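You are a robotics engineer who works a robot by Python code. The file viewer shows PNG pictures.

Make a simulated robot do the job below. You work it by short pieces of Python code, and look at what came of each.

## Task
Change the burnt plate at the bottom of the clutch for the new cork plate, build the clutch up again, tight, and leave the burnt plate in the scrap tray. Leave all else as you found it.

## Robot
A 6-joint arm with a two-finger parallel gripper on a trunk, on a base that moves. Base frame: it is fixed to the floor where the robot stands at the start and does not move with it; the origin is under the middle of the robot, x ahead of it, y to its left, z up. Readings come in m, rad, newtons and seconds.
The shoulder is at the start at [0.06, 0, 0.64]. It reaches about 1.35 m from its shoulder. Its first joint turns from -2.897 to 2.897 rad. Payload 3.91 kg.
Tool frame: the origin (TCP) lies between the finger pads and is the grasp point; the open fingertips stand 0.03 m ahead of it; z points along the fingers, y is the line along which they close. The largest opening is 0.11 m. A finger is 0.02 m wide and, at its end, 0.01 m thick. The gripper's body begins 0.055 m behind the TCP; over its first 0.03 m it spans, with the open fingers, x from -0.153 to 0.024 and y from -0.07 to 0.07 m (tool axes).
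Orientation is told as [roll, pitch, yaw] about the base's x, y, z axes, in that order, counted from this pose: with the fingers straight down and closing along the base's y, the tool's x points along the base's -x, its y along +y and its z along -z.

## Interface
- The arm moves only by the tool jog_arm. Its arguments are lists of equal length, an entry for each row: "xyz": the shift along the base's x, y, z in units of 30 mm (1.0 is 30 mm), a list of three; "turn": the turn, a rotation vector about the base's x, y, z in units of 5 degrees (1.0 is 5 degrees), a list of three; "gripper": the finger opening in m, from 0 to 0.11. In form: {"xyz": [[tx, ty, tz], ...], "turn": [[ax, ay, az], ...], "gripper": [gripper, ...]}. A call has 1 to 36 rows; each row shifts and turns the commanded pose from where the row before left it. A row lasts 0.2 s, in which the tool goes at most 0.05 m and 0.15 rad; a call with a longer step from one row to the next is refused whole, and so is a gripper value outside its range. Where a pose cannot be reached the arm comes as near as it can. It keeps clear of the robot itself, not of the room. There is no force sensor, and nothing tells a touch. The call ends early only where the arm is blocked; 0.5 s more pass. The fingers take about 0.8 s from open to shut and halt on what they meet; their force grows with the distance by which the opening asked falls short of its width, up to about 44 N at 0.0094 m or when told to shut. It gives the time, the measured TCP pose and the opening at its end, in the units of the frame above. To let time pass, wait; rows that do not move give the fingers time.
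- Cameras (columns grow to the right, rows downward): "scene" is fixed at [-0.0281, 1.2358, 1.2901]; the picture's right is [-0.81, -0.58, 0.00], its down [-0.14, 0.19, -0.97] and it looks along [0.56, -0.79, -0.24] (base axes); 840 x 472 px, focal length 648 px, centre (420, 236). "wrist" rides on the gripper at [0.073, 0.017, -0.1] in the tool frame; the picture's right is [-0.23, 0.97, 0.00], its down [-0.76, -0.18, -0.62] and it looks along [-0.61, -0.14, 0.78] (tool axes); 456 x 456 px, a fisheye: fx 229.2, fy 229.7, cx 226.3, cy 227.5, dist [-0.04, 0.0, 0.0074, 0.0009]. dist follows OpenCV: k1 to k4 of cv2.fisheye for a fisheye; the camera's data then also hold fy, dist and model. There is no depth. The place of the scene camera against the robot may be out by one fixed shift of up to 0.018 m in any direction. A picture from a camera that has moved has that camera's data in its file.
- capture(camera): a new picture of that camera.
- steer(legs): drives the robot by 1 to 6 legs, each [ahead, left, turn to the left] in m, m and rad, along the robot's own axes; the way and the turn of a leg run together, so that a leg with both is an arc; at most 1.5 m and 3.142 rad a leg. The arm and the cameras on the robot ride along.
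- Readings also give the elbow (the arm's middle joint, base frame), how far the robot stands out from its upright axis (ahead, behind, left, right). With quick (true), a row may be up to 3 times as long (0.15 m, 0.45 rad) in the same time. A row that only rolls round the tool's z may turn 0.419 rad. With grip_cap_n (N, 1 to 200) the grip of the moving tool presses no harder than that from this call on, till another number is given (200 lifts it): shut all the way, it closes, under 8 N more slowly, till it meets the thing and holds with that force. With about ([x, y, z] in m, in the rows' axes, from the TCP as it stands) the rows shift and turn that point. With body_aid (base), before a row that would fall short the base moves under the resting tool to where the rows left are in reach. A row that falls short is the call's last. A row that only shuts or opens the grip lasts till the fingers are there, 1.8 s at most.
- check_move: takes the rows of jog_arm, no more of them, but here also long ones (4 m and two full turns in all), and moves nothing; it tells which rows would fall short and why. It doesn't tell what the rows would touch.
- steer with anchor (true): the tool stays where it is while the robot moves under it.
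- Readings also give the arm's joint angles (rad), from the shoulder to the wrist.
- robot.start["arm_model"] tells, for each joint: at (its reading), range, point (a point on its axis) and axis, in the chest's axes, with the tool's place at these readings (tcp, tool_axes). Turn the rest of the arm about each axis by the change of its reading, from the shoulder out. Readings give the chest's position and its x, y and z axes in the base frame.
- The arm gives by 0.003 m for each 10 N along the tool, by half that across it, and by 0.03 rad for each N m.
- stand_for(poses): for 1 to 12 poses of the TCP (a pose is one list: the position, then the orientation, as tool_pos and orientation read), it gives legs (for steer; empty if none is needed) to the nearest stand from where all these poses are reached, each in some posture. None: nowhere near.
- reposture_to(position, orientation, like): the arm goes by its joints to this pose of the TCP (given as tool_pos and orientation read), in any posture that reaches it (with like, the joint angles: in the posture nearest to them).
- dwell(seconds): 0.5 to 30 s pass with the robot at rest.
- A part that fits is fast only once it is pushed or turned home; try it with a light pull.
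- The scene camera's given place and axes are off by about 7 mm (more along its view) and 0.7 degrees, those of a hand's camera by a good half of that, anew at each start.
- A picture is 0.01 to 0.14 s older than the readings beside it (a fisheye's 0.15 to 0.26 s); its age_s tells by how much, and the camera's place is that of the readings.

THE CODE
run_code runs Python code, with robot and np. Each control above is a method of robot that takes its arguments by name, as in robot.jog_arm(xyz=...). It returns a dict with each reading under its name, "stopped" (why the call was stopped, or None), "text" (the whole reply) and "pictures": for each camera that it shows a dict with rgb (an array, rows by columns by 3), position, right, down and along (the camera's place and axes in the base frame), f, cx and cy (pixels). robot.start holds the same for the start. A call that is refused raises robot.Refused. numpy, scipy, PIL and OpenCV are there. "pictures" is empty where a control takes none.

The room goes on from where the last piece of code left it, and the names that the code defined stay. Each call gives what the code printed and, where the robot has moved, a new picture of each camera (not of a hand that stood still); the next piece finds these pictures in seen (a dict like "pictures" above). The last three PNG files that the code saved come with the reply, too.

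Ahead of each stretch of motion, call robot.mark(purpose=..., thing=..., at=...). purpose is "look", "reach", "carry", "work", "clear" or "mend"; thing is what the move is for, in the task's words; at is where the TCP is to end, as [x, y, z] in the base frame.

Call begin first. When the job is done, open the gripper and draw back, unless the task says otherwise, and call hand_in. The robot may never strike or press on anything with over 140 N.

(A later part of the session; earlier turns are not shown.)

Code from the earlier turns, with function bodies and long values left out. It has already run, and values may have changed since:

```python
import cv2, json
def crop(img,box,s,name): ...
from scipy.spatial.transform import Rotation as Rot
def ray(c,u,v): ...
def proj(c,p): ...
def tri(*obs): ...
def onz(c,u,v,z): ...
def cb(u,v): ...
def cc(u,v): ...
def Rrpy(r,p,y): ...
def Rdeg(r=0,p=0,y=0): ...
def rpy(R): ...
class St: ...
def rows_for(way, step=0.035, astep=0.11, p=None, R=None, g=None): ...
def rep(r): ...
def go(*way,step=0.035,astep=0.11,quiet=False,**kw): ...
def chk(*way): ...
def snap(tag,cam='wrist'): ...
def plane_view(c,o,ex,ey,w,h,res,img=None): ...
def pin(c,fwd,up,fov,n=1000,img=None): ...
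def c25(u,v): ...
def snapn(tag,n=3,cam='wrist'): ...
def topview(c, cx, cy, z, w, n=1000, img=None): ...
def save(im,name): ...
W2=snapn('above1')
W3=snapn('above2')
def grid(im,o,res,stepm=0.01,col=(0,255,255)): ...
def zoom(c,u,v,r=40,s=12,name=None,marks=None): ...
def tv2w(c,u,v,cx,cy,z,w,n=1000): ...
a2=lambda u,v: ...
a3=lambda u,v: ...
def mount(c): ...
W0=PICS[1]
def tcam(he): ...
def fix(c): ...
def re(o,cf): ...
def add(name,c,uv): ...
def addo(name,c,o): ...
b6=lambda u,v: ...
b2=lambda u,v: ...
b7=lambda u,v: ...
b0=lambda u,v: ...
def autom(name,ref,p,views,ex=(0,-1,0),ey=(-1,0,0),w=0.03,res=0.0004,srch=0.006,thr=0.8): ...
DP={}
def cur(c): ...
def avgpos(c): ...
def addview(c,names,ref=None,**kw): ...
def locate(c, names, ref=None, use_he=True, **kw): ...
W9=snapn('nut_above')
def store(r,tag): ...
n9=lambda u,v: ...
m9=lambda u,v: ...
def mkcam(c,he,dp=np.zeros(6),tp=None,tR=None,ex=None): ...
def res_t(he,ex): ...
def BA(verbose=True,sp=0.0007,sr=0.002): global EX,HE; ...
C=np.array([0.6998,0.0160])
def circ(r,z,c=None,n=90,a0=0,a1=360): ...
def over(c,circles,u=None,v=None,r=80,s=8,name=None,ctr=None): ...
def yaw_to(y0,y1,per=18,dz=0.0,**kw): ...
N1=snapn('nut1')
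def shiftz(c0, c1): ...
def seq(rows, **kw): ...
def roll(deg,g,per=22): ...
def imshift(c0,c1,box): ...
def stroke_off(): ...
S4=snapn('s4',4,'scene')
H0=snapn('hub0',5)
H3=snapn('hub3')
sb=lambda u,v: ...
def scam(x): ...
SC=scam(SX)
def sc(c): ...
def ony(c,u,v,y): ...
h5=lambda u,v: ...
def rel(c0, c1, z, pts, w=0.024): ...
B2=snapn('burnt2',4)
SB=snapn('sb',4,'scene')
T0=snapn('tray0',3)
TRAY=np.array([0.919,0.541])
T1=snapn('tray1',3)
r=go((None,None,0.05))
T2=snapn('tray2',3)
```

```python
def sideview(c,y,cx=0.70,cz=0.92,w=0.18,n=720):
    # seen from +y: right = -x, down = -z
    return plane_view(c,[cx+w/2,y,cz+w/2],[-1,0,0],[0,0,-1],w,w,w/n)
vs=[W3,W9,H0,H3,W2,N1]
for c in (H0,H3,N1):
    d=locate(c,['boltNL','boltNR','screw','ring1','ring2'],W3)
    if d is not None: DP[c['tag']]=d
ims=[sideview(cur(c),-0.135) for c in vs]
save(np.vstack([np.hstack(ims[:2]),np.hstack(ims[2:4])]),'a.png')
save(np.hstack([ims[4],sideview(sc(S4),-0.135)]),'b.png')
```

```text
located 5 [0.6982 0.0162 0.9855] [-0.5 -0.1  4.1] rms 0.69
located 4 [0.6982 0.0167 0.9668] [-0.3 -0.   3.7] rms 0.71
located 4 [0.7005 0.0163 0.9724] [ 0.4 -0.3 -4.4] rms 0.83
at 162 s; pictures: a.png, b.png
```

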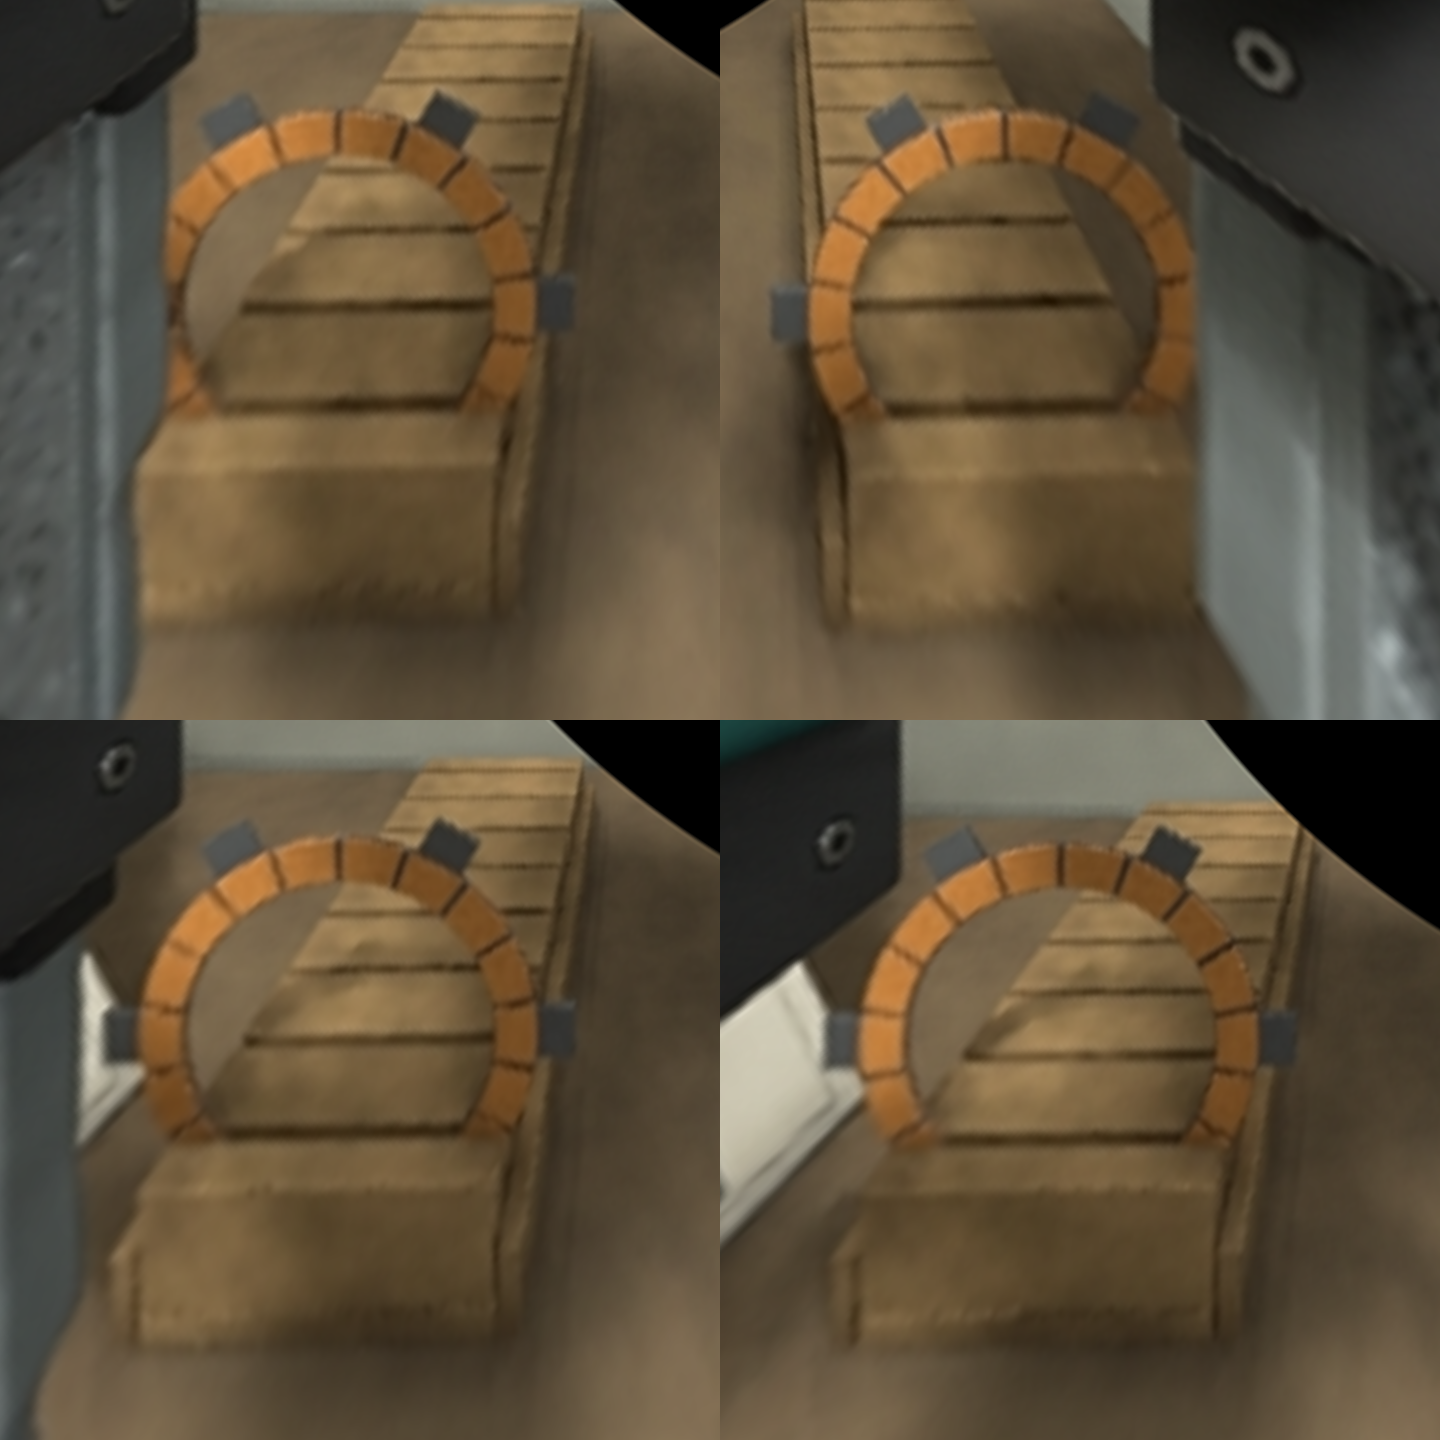

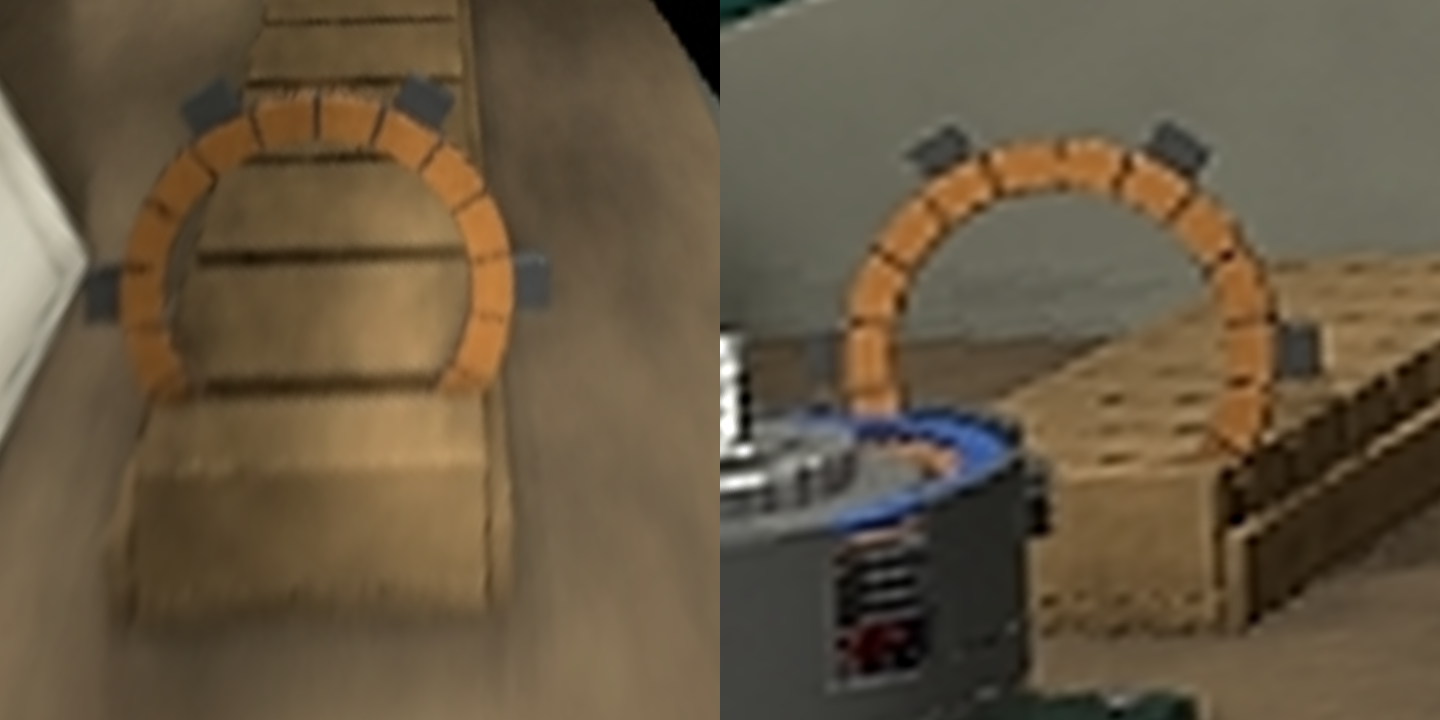

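```python
def sv(c,u,v,y=-0.135,cx=0.70,cz=0.92,w=0.18,n=720):
    p=np.array([cx+w/2-(u+.5)*w/n,y,cz+w/2-(v+.5)*w/n]);return (c,*proj(c,p)[0])
V=[cur(W3),cur(W9),cur(H0),cur(H3),cur(W2),SC]
F={'near':[(573,303),None,(576,310),(576,317),(550,279),(601,351)],'far':[None,(51,314),(106,315),(104,320),(87,295),None],'topnear':[(456,102),(398,102),(459,108),(463,116),(430,82),(468,135)],'topfar':[(224,104),(170,106),(226,111),(226,118),(203,90),(209,139)],'groove':[(339,133),(286,135),(339,140),(342,145),(317,117),(343,165)]}
for k,L in F.items():
    print(k,tri(*[sv(c,*uv) for c,uv in zip(V[:5],L[:5]) if uv]),tri(*[sv(c,*uv) for c,uv in zip(V,L) if uv]))
print('rack top near corner',tri(sv(V[0],496,466),sv(V[2],497,470),sv(V[4],487,468),sv(V[5],497,477)))
print('rack top far corner',tri(sv(V[0],134,468),sv(V[1],135,474),sv(V[2],137,472),sv(V[4],133,472)))
print('wall',onz(cur(W0),*cc(42,277),0.85),onz(cur(W0),*cc(190,648),0.85), onz(SC,589,236,0.85))
```

```text
near (array([ 0.6487, -0.1538,  0.9158]), [0.0005, 0.0004, 0.0004, 0.0003]) (array([ 0.6485, -0.1525,  0.9173]), [0.0005, 0.0005, 0.0004, 0.0006, 0.0006])
far (array([ 0.7768, -0.1503,  0.9167]), [0.001, 0.0007, 0.0009, 0.0007]) (array([ 0.7768, -0.1503,  0.9167]), [0.001, 0.0007, 0.0009, 0.0007])
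topnear (array([ 0.6812, -0.154 ,  0.9713]), [0.0007, 0.0007, 0.0005, 0.0014, 0.0014]) (array([ 0.6813, -0.1532,  0.9719]), [0.0004, 0.0007, 0.0007, 0.0017, 0.0013, 0.0008])
topfar (array([ 0.7446, -0.1514,  0.972 ]), [0.0008, 0.0006, 0.0005, 0.0005, 0.001]) (array([ 0.7449, -0.1512,  0.9721]), [0.0009, 0.0005, 0.0009, 0.0009, 0.0007, 0.0015])
groove (array([ 0.713 , -0.1512,  0.9644]), [0.0006, 0.0007, 0.0001, 0.0009, 0.0009]) (array([ 0.7129, -0.151 ,  0.9647]), [0.0005, 0.0009, 0.0001, 0.0009, 0.0009, 0.0005])
rack top near corner (array([ 0.6669, -0.1375,  0.8898]), [0.0005, 0.0007, 0.0011, 0.0002])
rack top far corner (array([ 0.7563, -0.135 ,  0.892 ]), [0.0007, 0.0004, 0.0006, 0.0003])
wall [ 0.5601 -0.4304  0.85  ] [ 0.8398 -0.4253  0.85  ] [ 0.5594 -0.4425  0.85  ]
at 162 s; pictures: none, as the robot has not moved
```

```python
def Rz(d): return Rot.from_euler('z',d,degrees=True).as_matrix()
def Rx(d): return Rot.from_euler('x',d,degrees=True).as_matrix()
AL=55
RG=Rz(1.2)@Rx(AL)@Rdeg(0,0,90)
G=np.array([0.660,-0.1532,0.9165])
TG=G-0.021*RG[:,2]
RP=Rz(31)@Rx(AL-90)@Rdeg(0,0,90)
GP=np.array([C[0]-0.0527*np.cos(np.radians(31)),C[1]-0.0527*np.sin(np.radians(31)),0.925])
TP=GP-0.021*RP[:,2]
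print(TG,TP)
way=[([*TRAY,0.92],None,0.05,0.018),([0.895,0.525,0.98],None,None),([0.78,0.36,1.05],Rdeg(0,0,100),None),([0.68,0.05,1.07],Rx(20)@Rdeg(0,0,92),0.046),([0.66,-0.15,1.045],Rz(1.2)@Rx(45)@Rdeg(0,0,90),None),([0.66,-0.194,1.0],RG,None,0.025),([0.66,-0.194,0.965],RG,None,0.018)]
chk(*way,(TG,RG,None),(TG+[0,0,0.09],RG,None),(TP+[0,0,0.08],RP,None),(TP,RP,None))
robot.mark(purpose='reach',thing='new cork plate',at=TG.tolist())
r=go(*way)
print(r['joint angles'],r['elbow'],r['stands out'])
M0=snapn('new0',4)
```

```text
[ 0.66036026 -0.17039842  0.92854511] [ 6.48423595e-01 -8.17836268e-04  9.42202193e-01]
every row is in reach
t 169.7 pos [ 0.6602 -0.1908  0.9653] rpy [ -0.1 -54.9  91.4] g 0.0466 | err mm [0.2 3.2 0.3] deg [-0.05 -0.03  0.2 ] stopped None
[0.536, 0.202, 0.0, 1.682, 0.796, 1.806, -2.166] [0.1988, -0.0807, 1.2136] [0.728, 0.305, 0.305, 0.433]
at 170 s; pictures: scene, wrist
```

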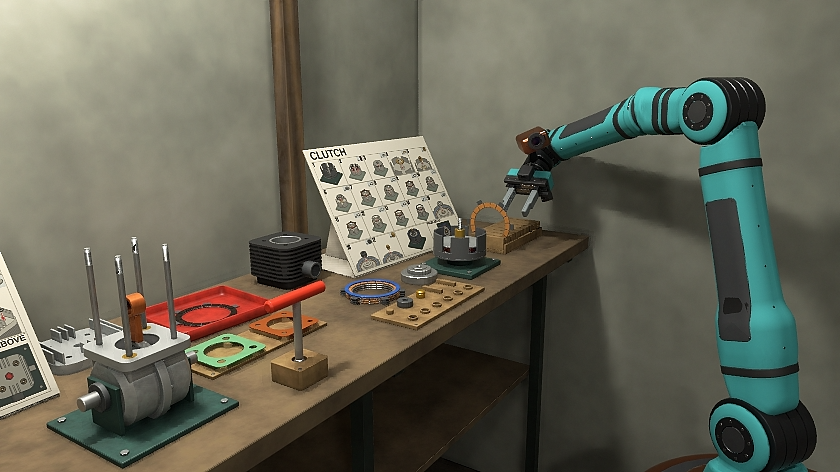

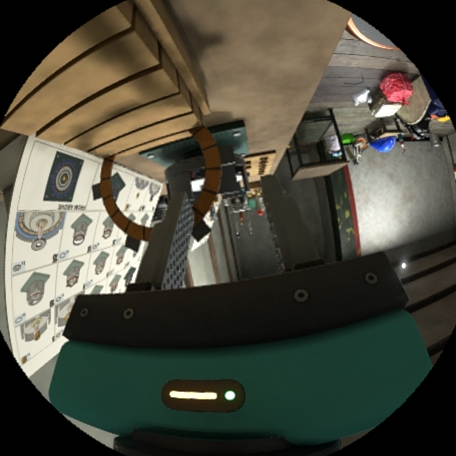

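```python
NC=np.array([0.7127,-0.1521,0.9165])
def vring(r,c=NC,n=60,yaw=1.2):
    a=np.radians(np.linspace(0,360,n));ex=Rz(yaw)@[1,0,0]
    return c+r*np.cos(a)[:,None]*ex+r*np.sin(a)[:,None]*np.array([0,0,1])
def gam(c,g=0.55):
    d=dict(c);d['rgb']=(255*(c['rgb']/255.)**g).astype(np.uint8);return d
over(gam(M0),[vring(0.054),vring(0.0425),np.array([[0.6487,-0.1535,0.9165+s] for s in(-.007,0,.007)])],170,180,r=85,s=8,name='a.png')
c=cur(M0);print(c['position'])
save(plane_view(cur(gam(M0)),[0.62,-0.1535,1.01],[1,0,0],[0,0,-1],0.18,0.18,0.18/900),'b.png')
print('camera box',[(ony(SC,u,v,0.27)-[0.645,0.25,0.93]).round(3) for u,v in [(443.5,208),(462.5,209),(453,217),(453,198)]])
```

```text
[ 0.64455014 -0.3157909   0.95947312]
camera box [array([-0.059,  0.02 ,  0.111]), array([-0.099,  0.02 ,  0.114]), array([-0.079,  0.02 ,  0.097]), array([-0.079,  0.02 ,  0.131])]
at 170 s; pictures: a.png, b.png
```

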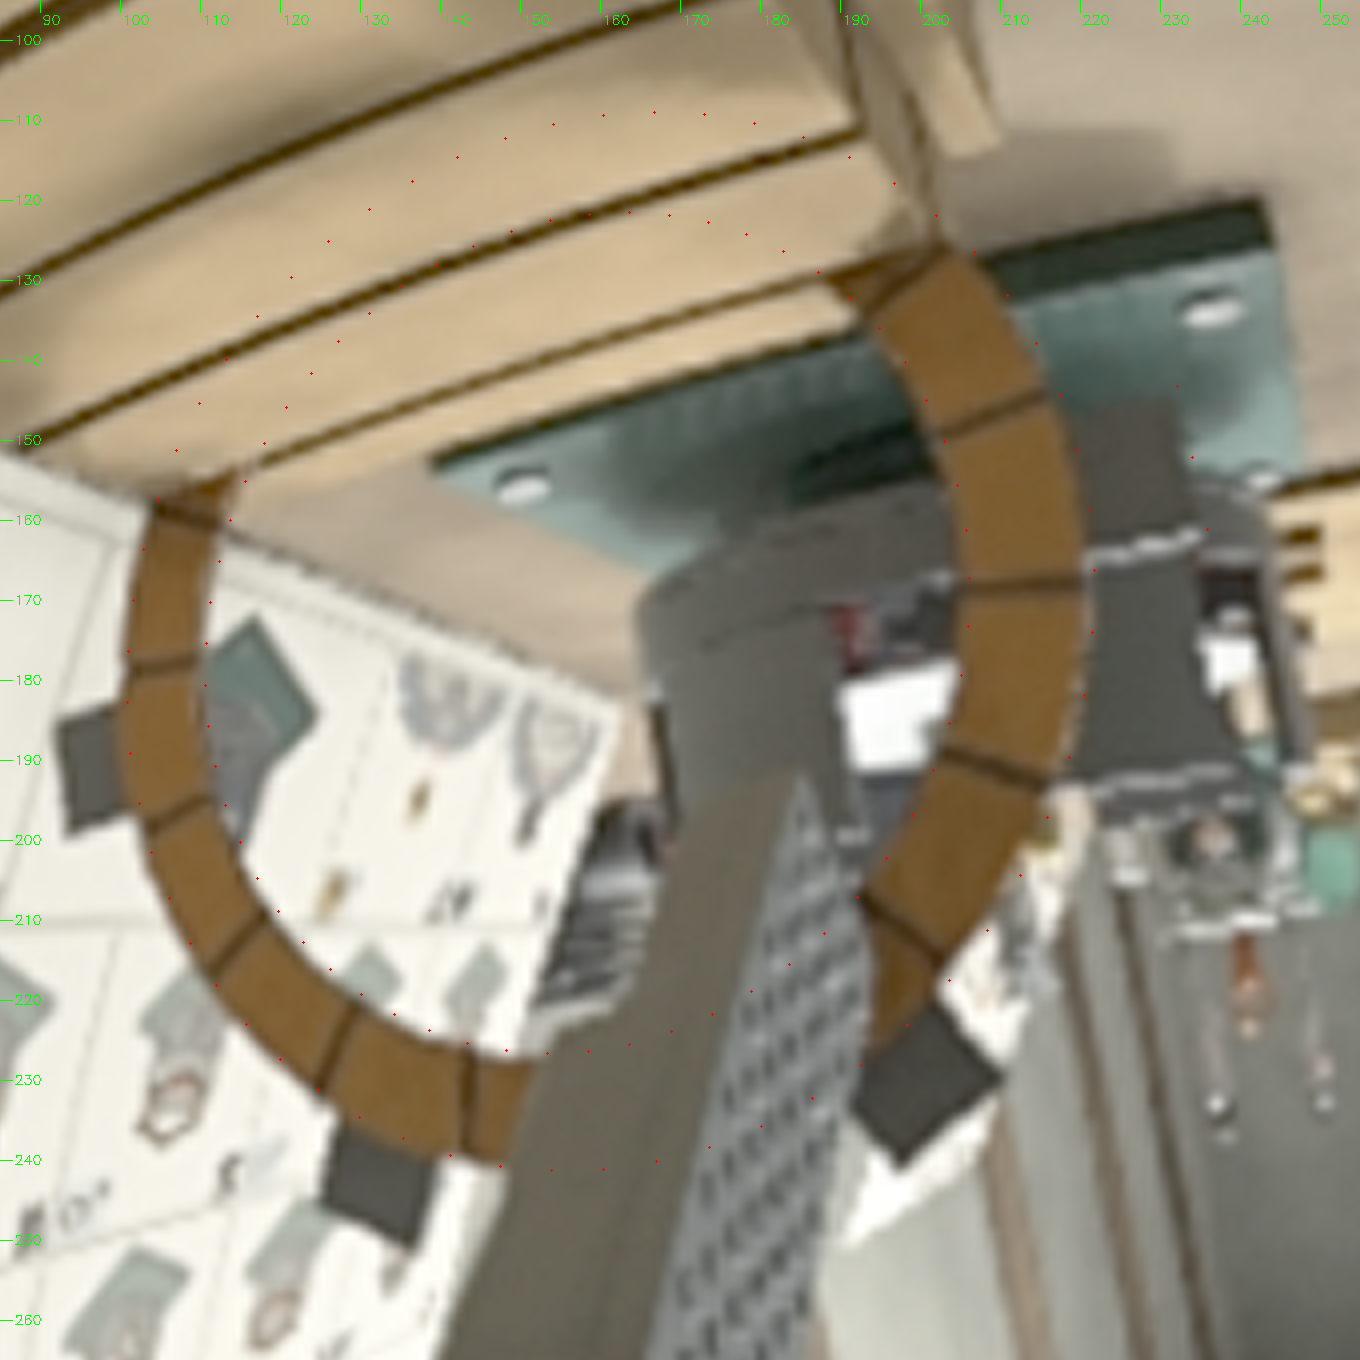

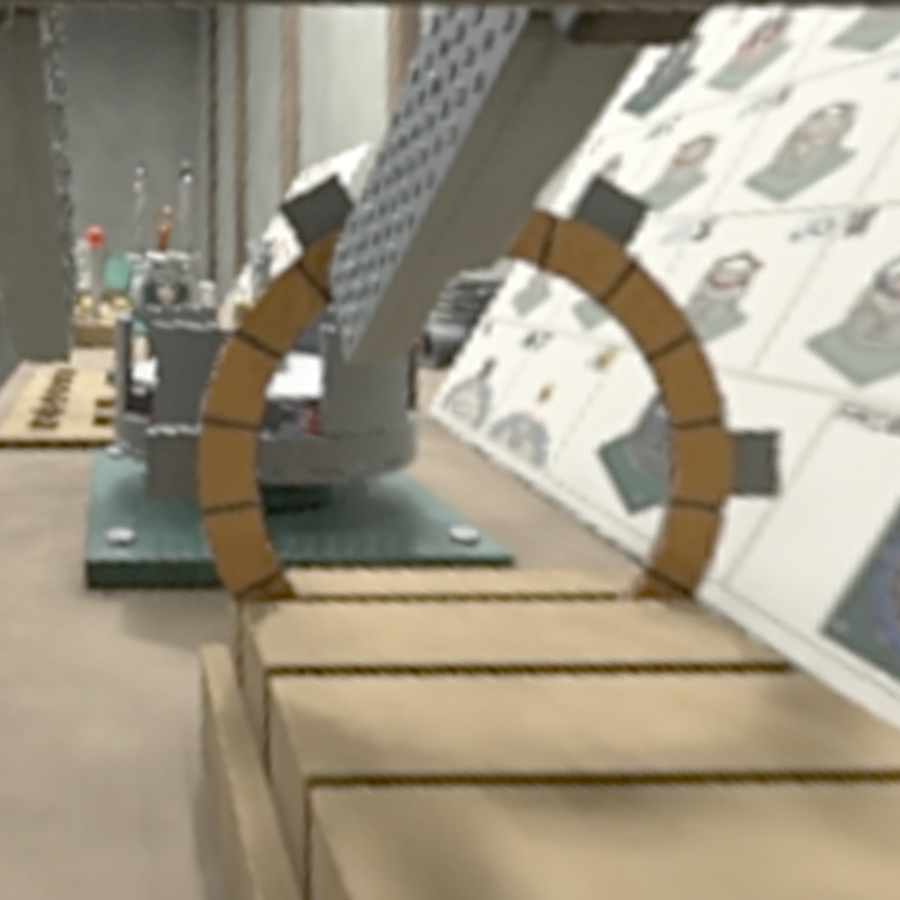

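```python
G=np.array([0.6612,-0.1532,0.9172]);TG=G-0.021*RG[:,2]
r=go((TG+[0,-0.022,0.008],None,0.042,0.015),(TG+[0,-0.014,0.001],None,0.042,0.011),(TG,None,0.042,0.007))
M1=snapn('new1',4)
r=go((None,None,0.0),grip_cap_n=35)
M2=snapn('new2',4);SM=snapn('sm',4,'scene')
save(np.hstack([zoom(gam(M1),190,200,90,4),zoom(gam(M2),190,200,90,4)]),'a.png');zoom(SM,500,215,40,14,'b.png')
```

```text
t 171.3 pos [ 0.662  -0.1668  0.9317] rpy [  0.  -55.1  91.3] g 0.0423 | err mm [0.4 3.6 2.5] deg [0.06 0.   0.07] stopped None
t 172.7 pos [ 0.6619 -0.1668  0.9317] rpy [  0.3 -54.9  91. ] g 0.0223 | err mm [0.3 3.6 2.5] deg [-0.06  0.16  0.02] stopped None
at 173 s; pictures: scene, wrist, a.png, b.png
```

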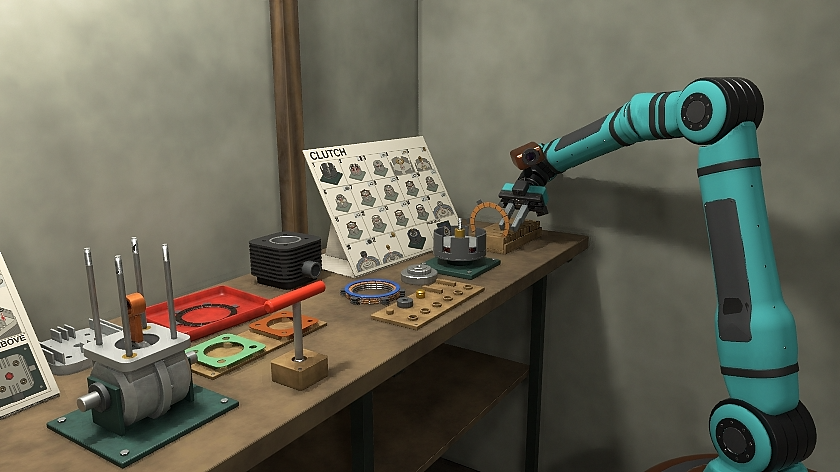

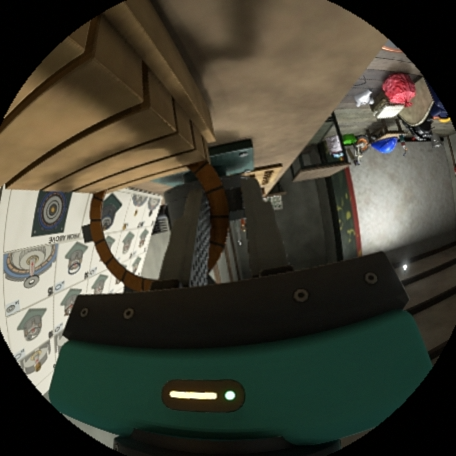

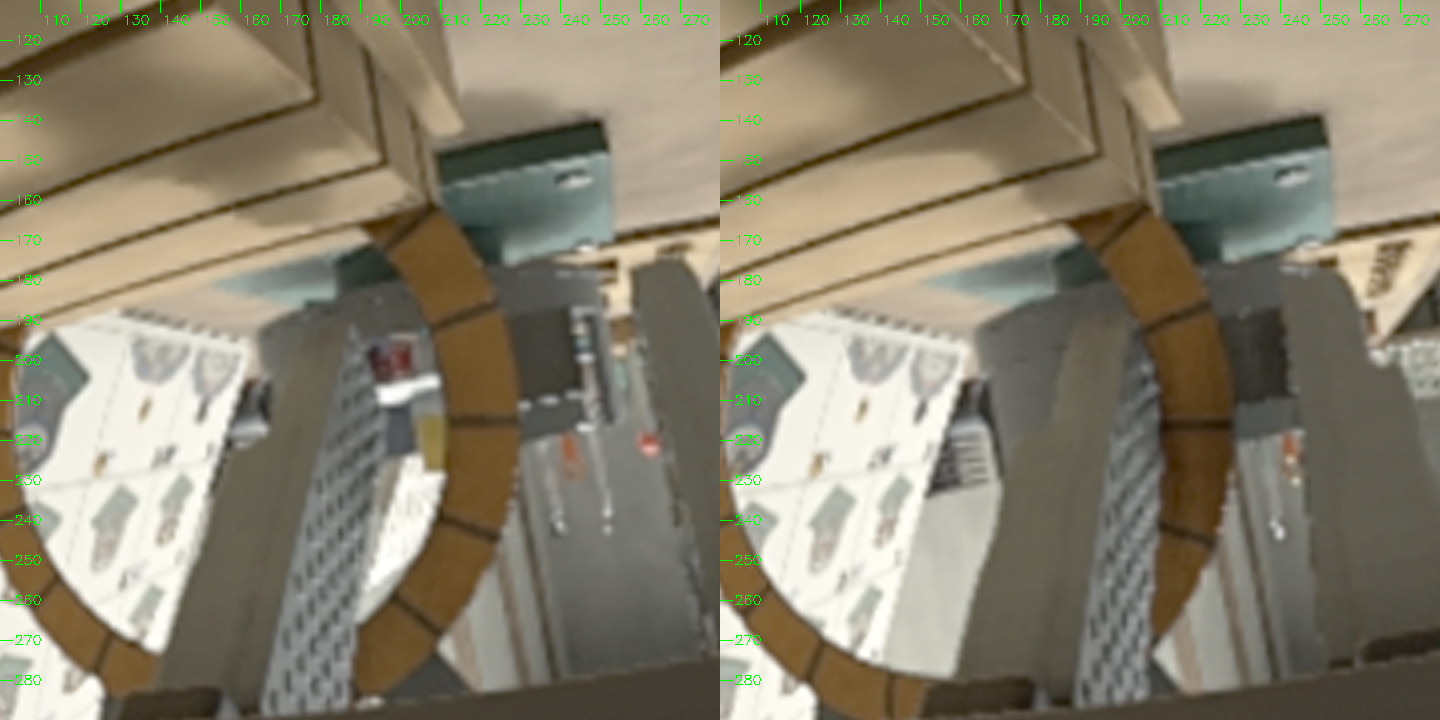

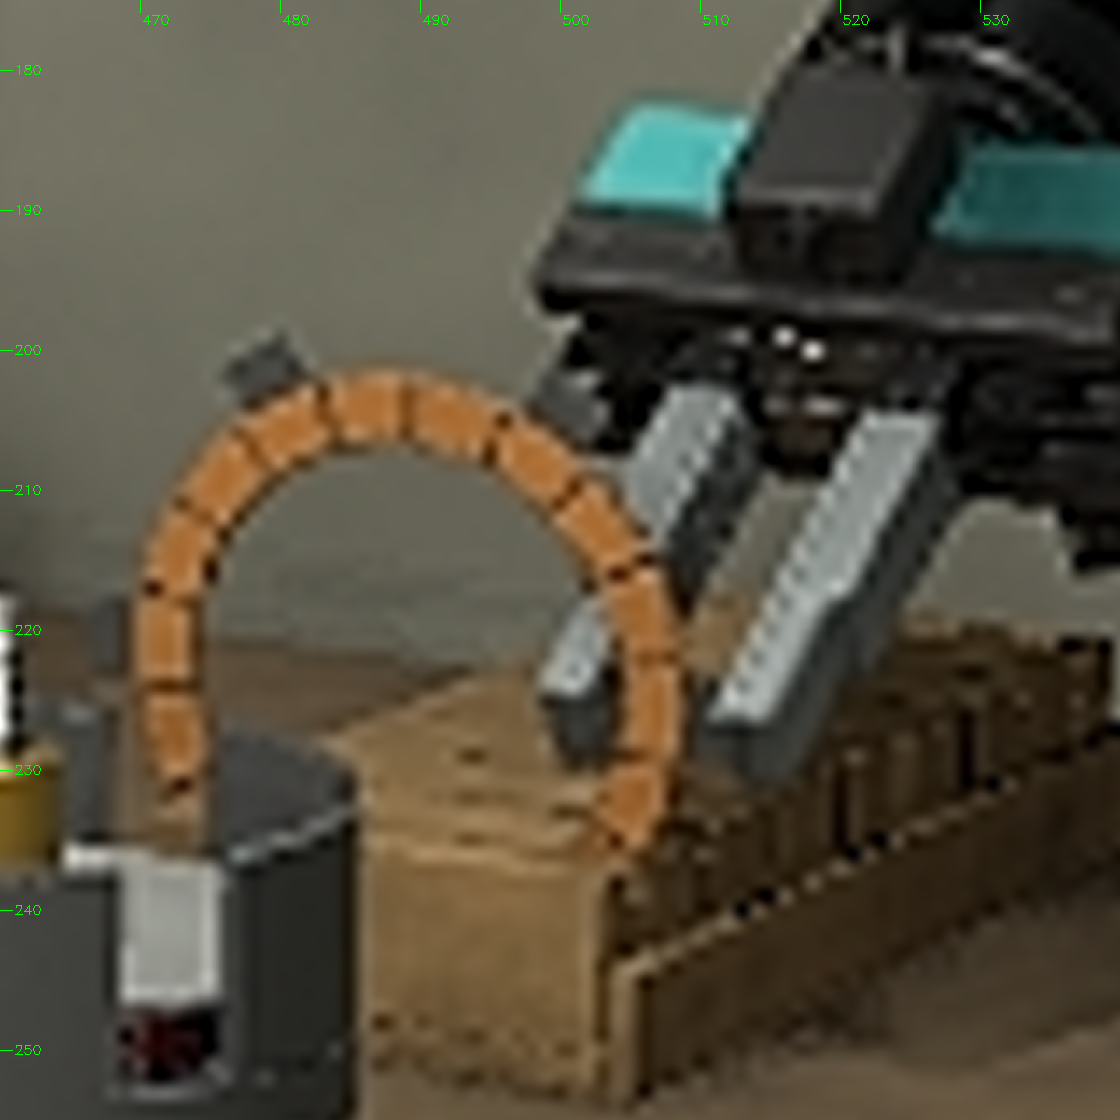

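```python
from scipy.spatial.transform import Slerp
NC=np.array([0.7127,-0.1521,0.9172])
ct=RG.T@(NC-TG)   # ring centre in the tool
sl=Slerp([0,1],Rot.from_matrix([RG,RP]))
def byc(c,s): R=sl(s).as_matrix();return (np.array(c)-R@ct,R,None)
way=[(TG+[0,0,0.012],None,None,0.004),(TG+[0,0,0.055],None,None,0.011),byc([0.711,-0.135,0.998],0.15),byc([0.706,-0.07,1.008],0.55),byc([0.701,-0.005,1.002],0.92),byc([*C,0.985],1.0)+(0.014,)]
chk(*way)
robot.mark(purpose='carry',thing='new cork plate',at=(np.array([*C,0.925])-RP@ct).tolist())
r=go(*way,step=0.02,astep=0.1)
M3=snapn('new3',5);SM=snapn('sm3',5,'scene')
over(gam(M3,0.8),[circ(0.0535,0.985),circ(0.0418,0.985),circ(0.056,0.931),circ(0.060,0.931)],200,150,r=130,s=5,name='a.png')
over(sc(SM),[circ(0.0535,0.985,n=40),circ(0.060,0.931,n=40)],462,225,r=42,s=14,name='b.png')
```

```text
every row is in reach
t 178.5 pos [0.6504 0.0028 1.0058] rpy [  0.  35. 121.] g 0.0223 | err mm [1.  3.  3.6] deg [-0.01 -0.   -0.05] stopped None
at 179 s; pictures: scene, wrist, a.png, b.png
```

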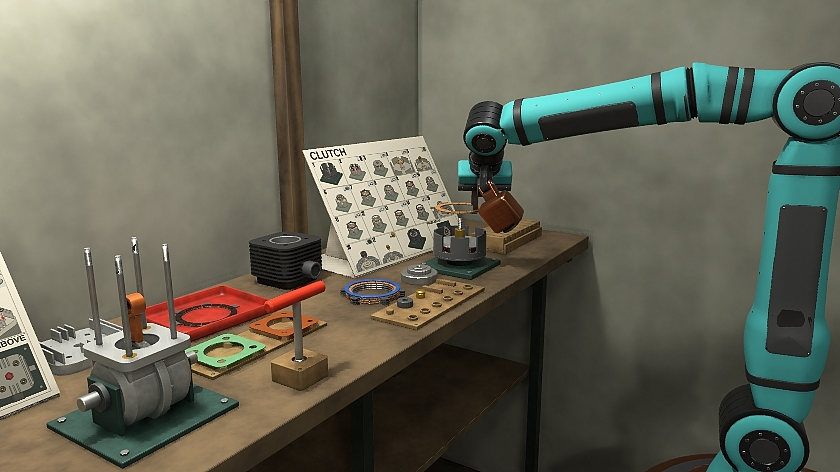

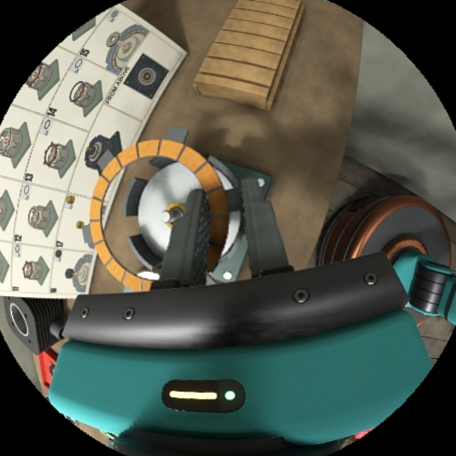

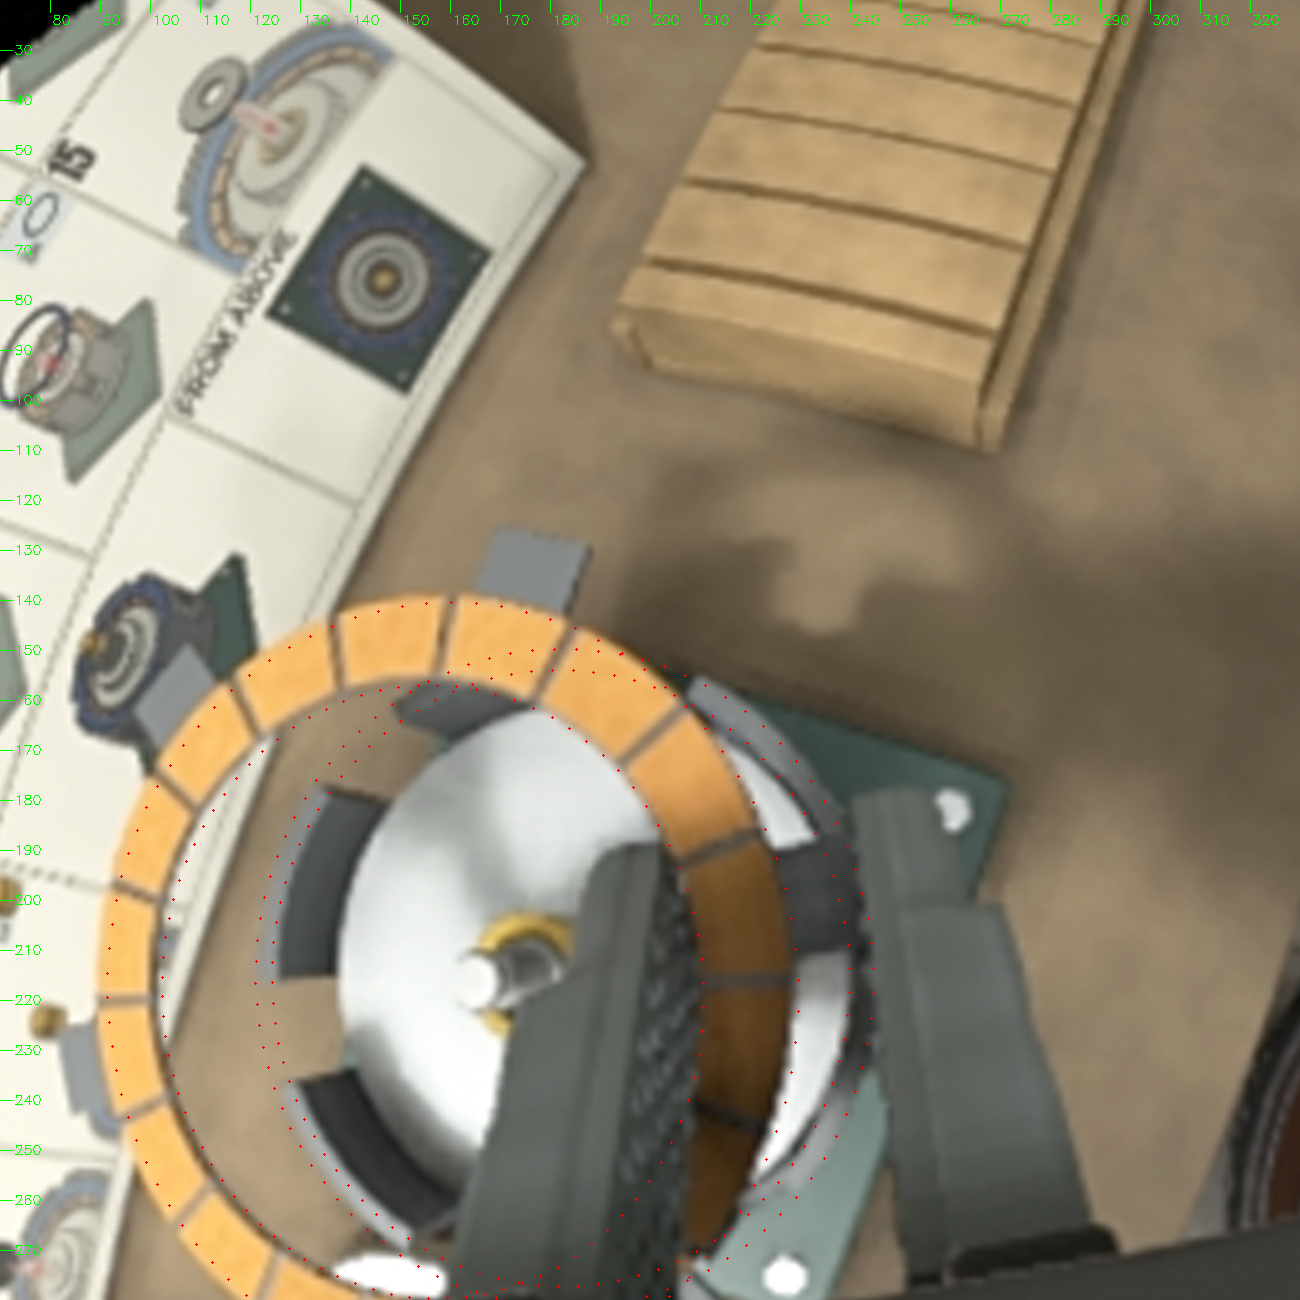

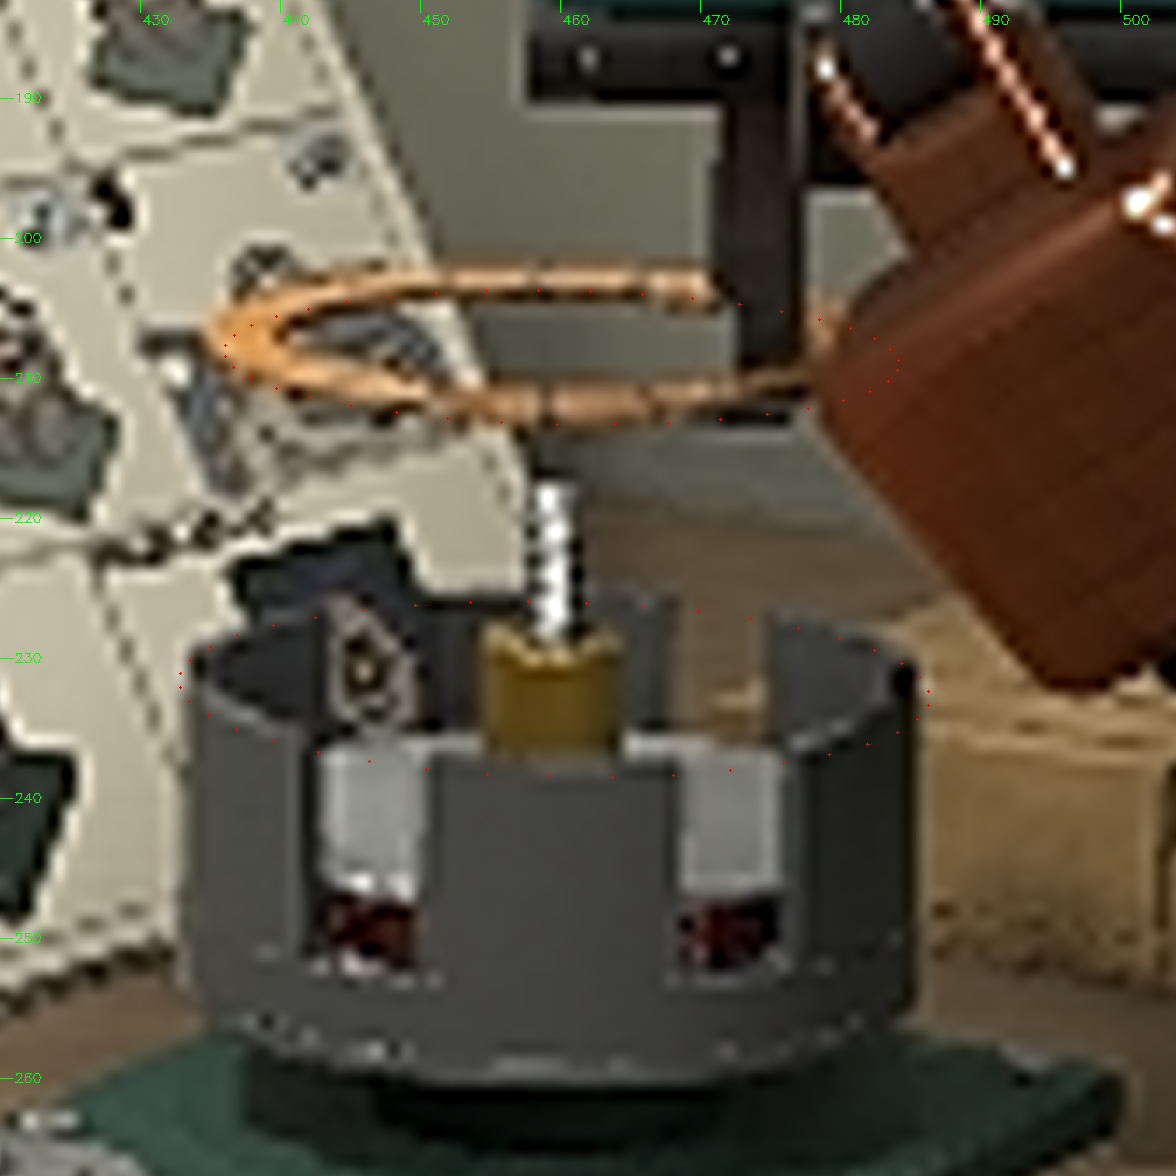

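```python
r=go(byc([*C,0.955],1.0)+(0.015,),byc([*C,0.9345],1.0)+(0.007,))
M4=snapn('new4',5);SM=snapn('sm4',5,'scene')
im=topview(cur(gam(M4,0.7)),*C,0.934,0.15,1200)
for rr in (0.0535,0.056,0.060): cv2.circle(im,(600,600),int(rr/0.15*1200),(0,255,255),1)
save(im,'a.png')
zoom(SM,462,232,42,14,'b.png')
print(ony(SC,497,232.5,0.13))
```

```text
t 180.7 pos [0.6511 0.003  0.9543] rpy [1.00e-01 3.50e+01 1.21e+02] g 0.0223 | err mm [1.7 3.2 2.6] deg [-0.05  0.08 -0.11] stopped None
[0.5483 0.13   0.9737]
at 181 s; pictures: scene, wrist, a.png, b.png
```

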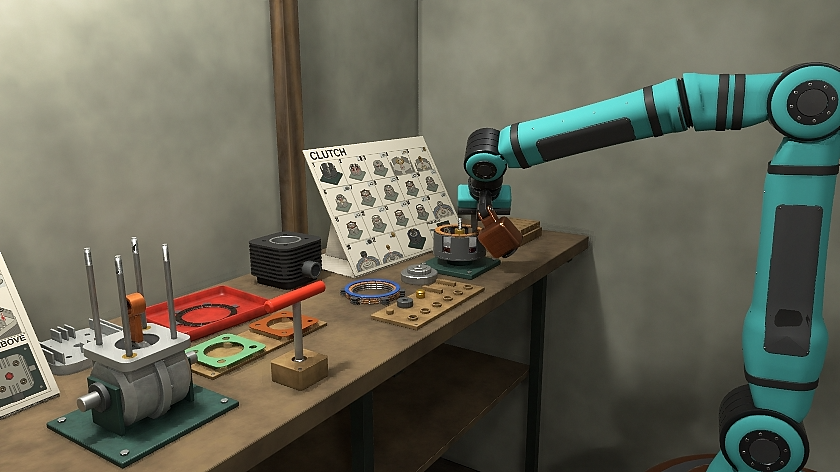

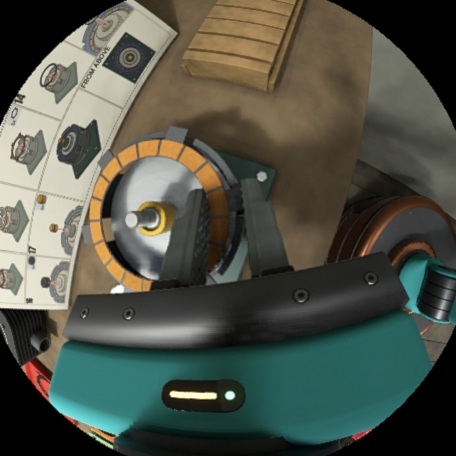

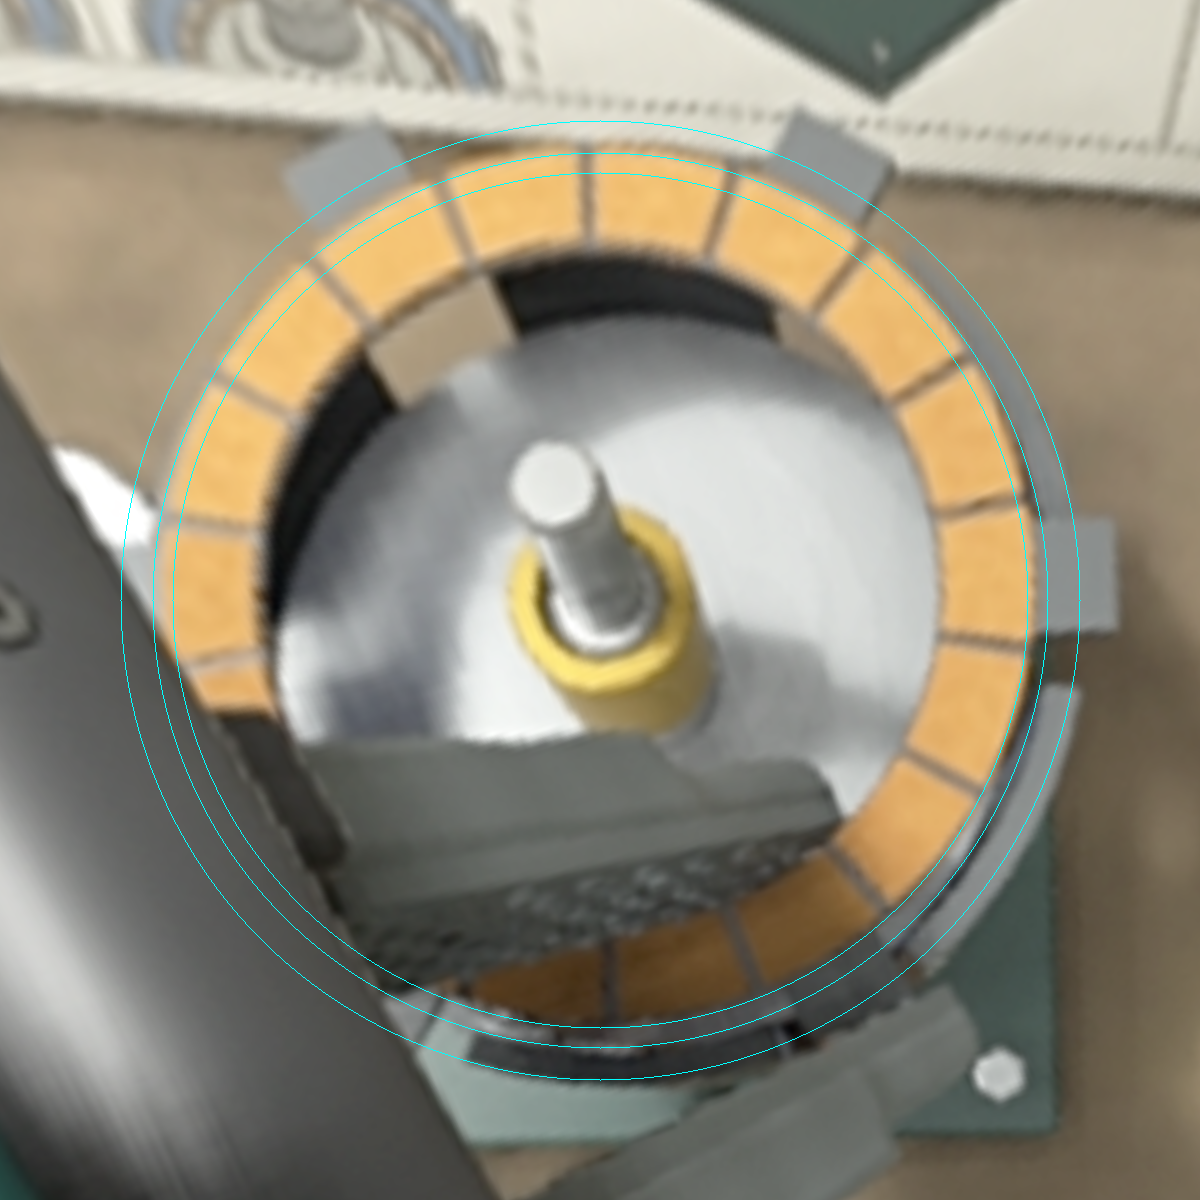

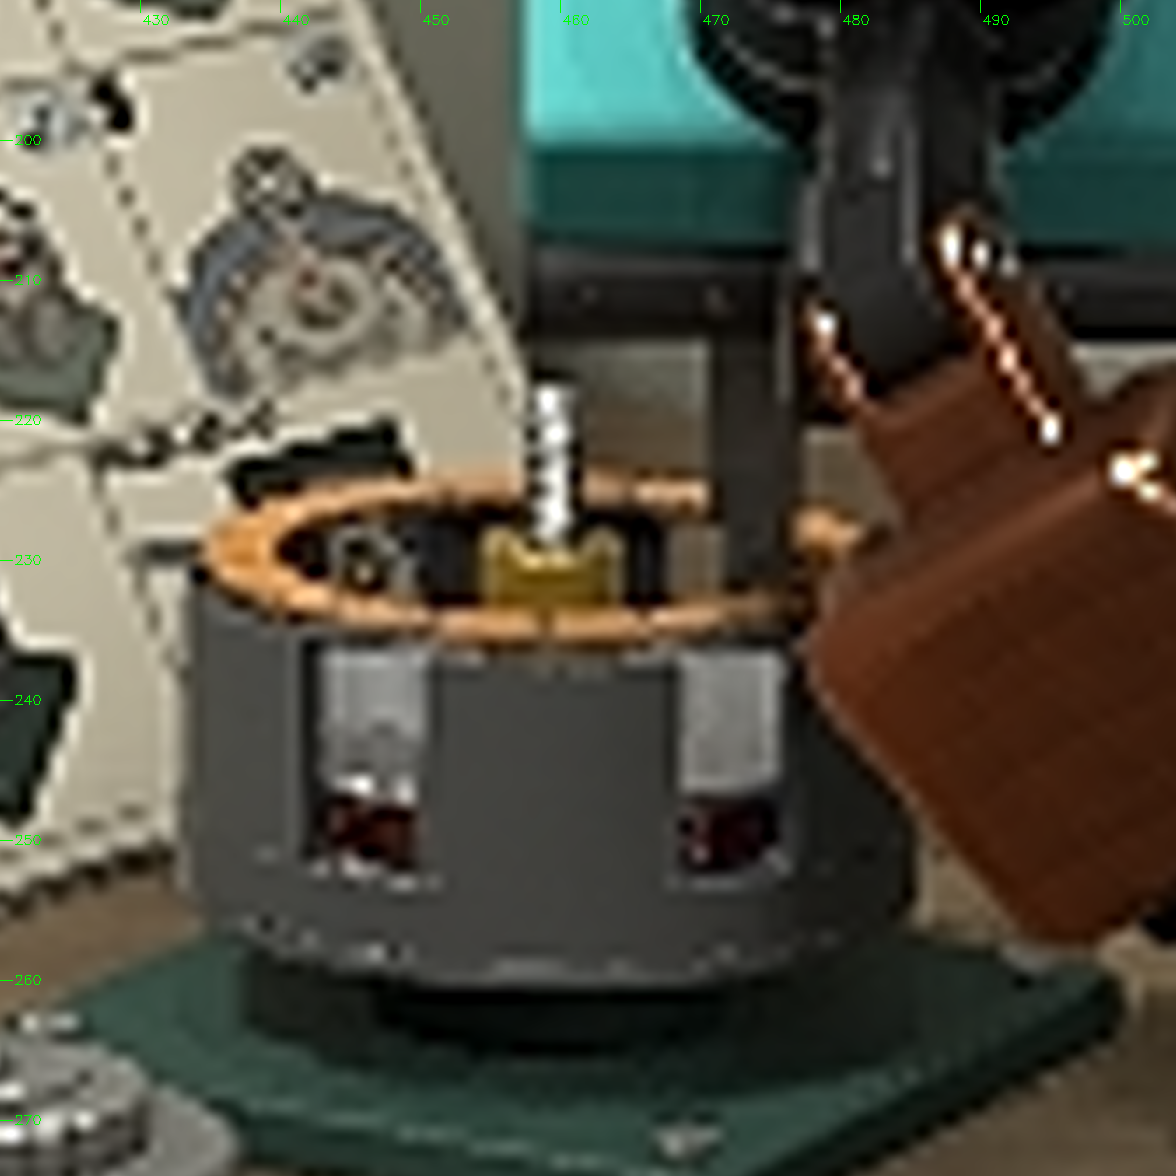

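```python
CN=C+[-0.0015,-0.0010]
r=go(byc([*CN,0.9325],1.0),byc([*CN,0.9228],1.0)+(0.0025,))
M5=snapn('new5',5);SM=snapn('sm5',5,'scene')
im=topview(cur(gam(M5,0.7)),*C,0.929,0.15,1200)
save(im,'a.png')
zoom(SM,462,232,42,14,'b.png')
```

```text
t 182.1 pos [0.6473 0.0015 0.9429] rpy [1.00e-01 3.50e+01 1.21e+02] g 0.0223 | err mm [-0.6  2.7  2.9] deg [-0.05  0.08 -0.11] stopped None
at 182 s; pictures: scene, wrist, a.png, b.png
```

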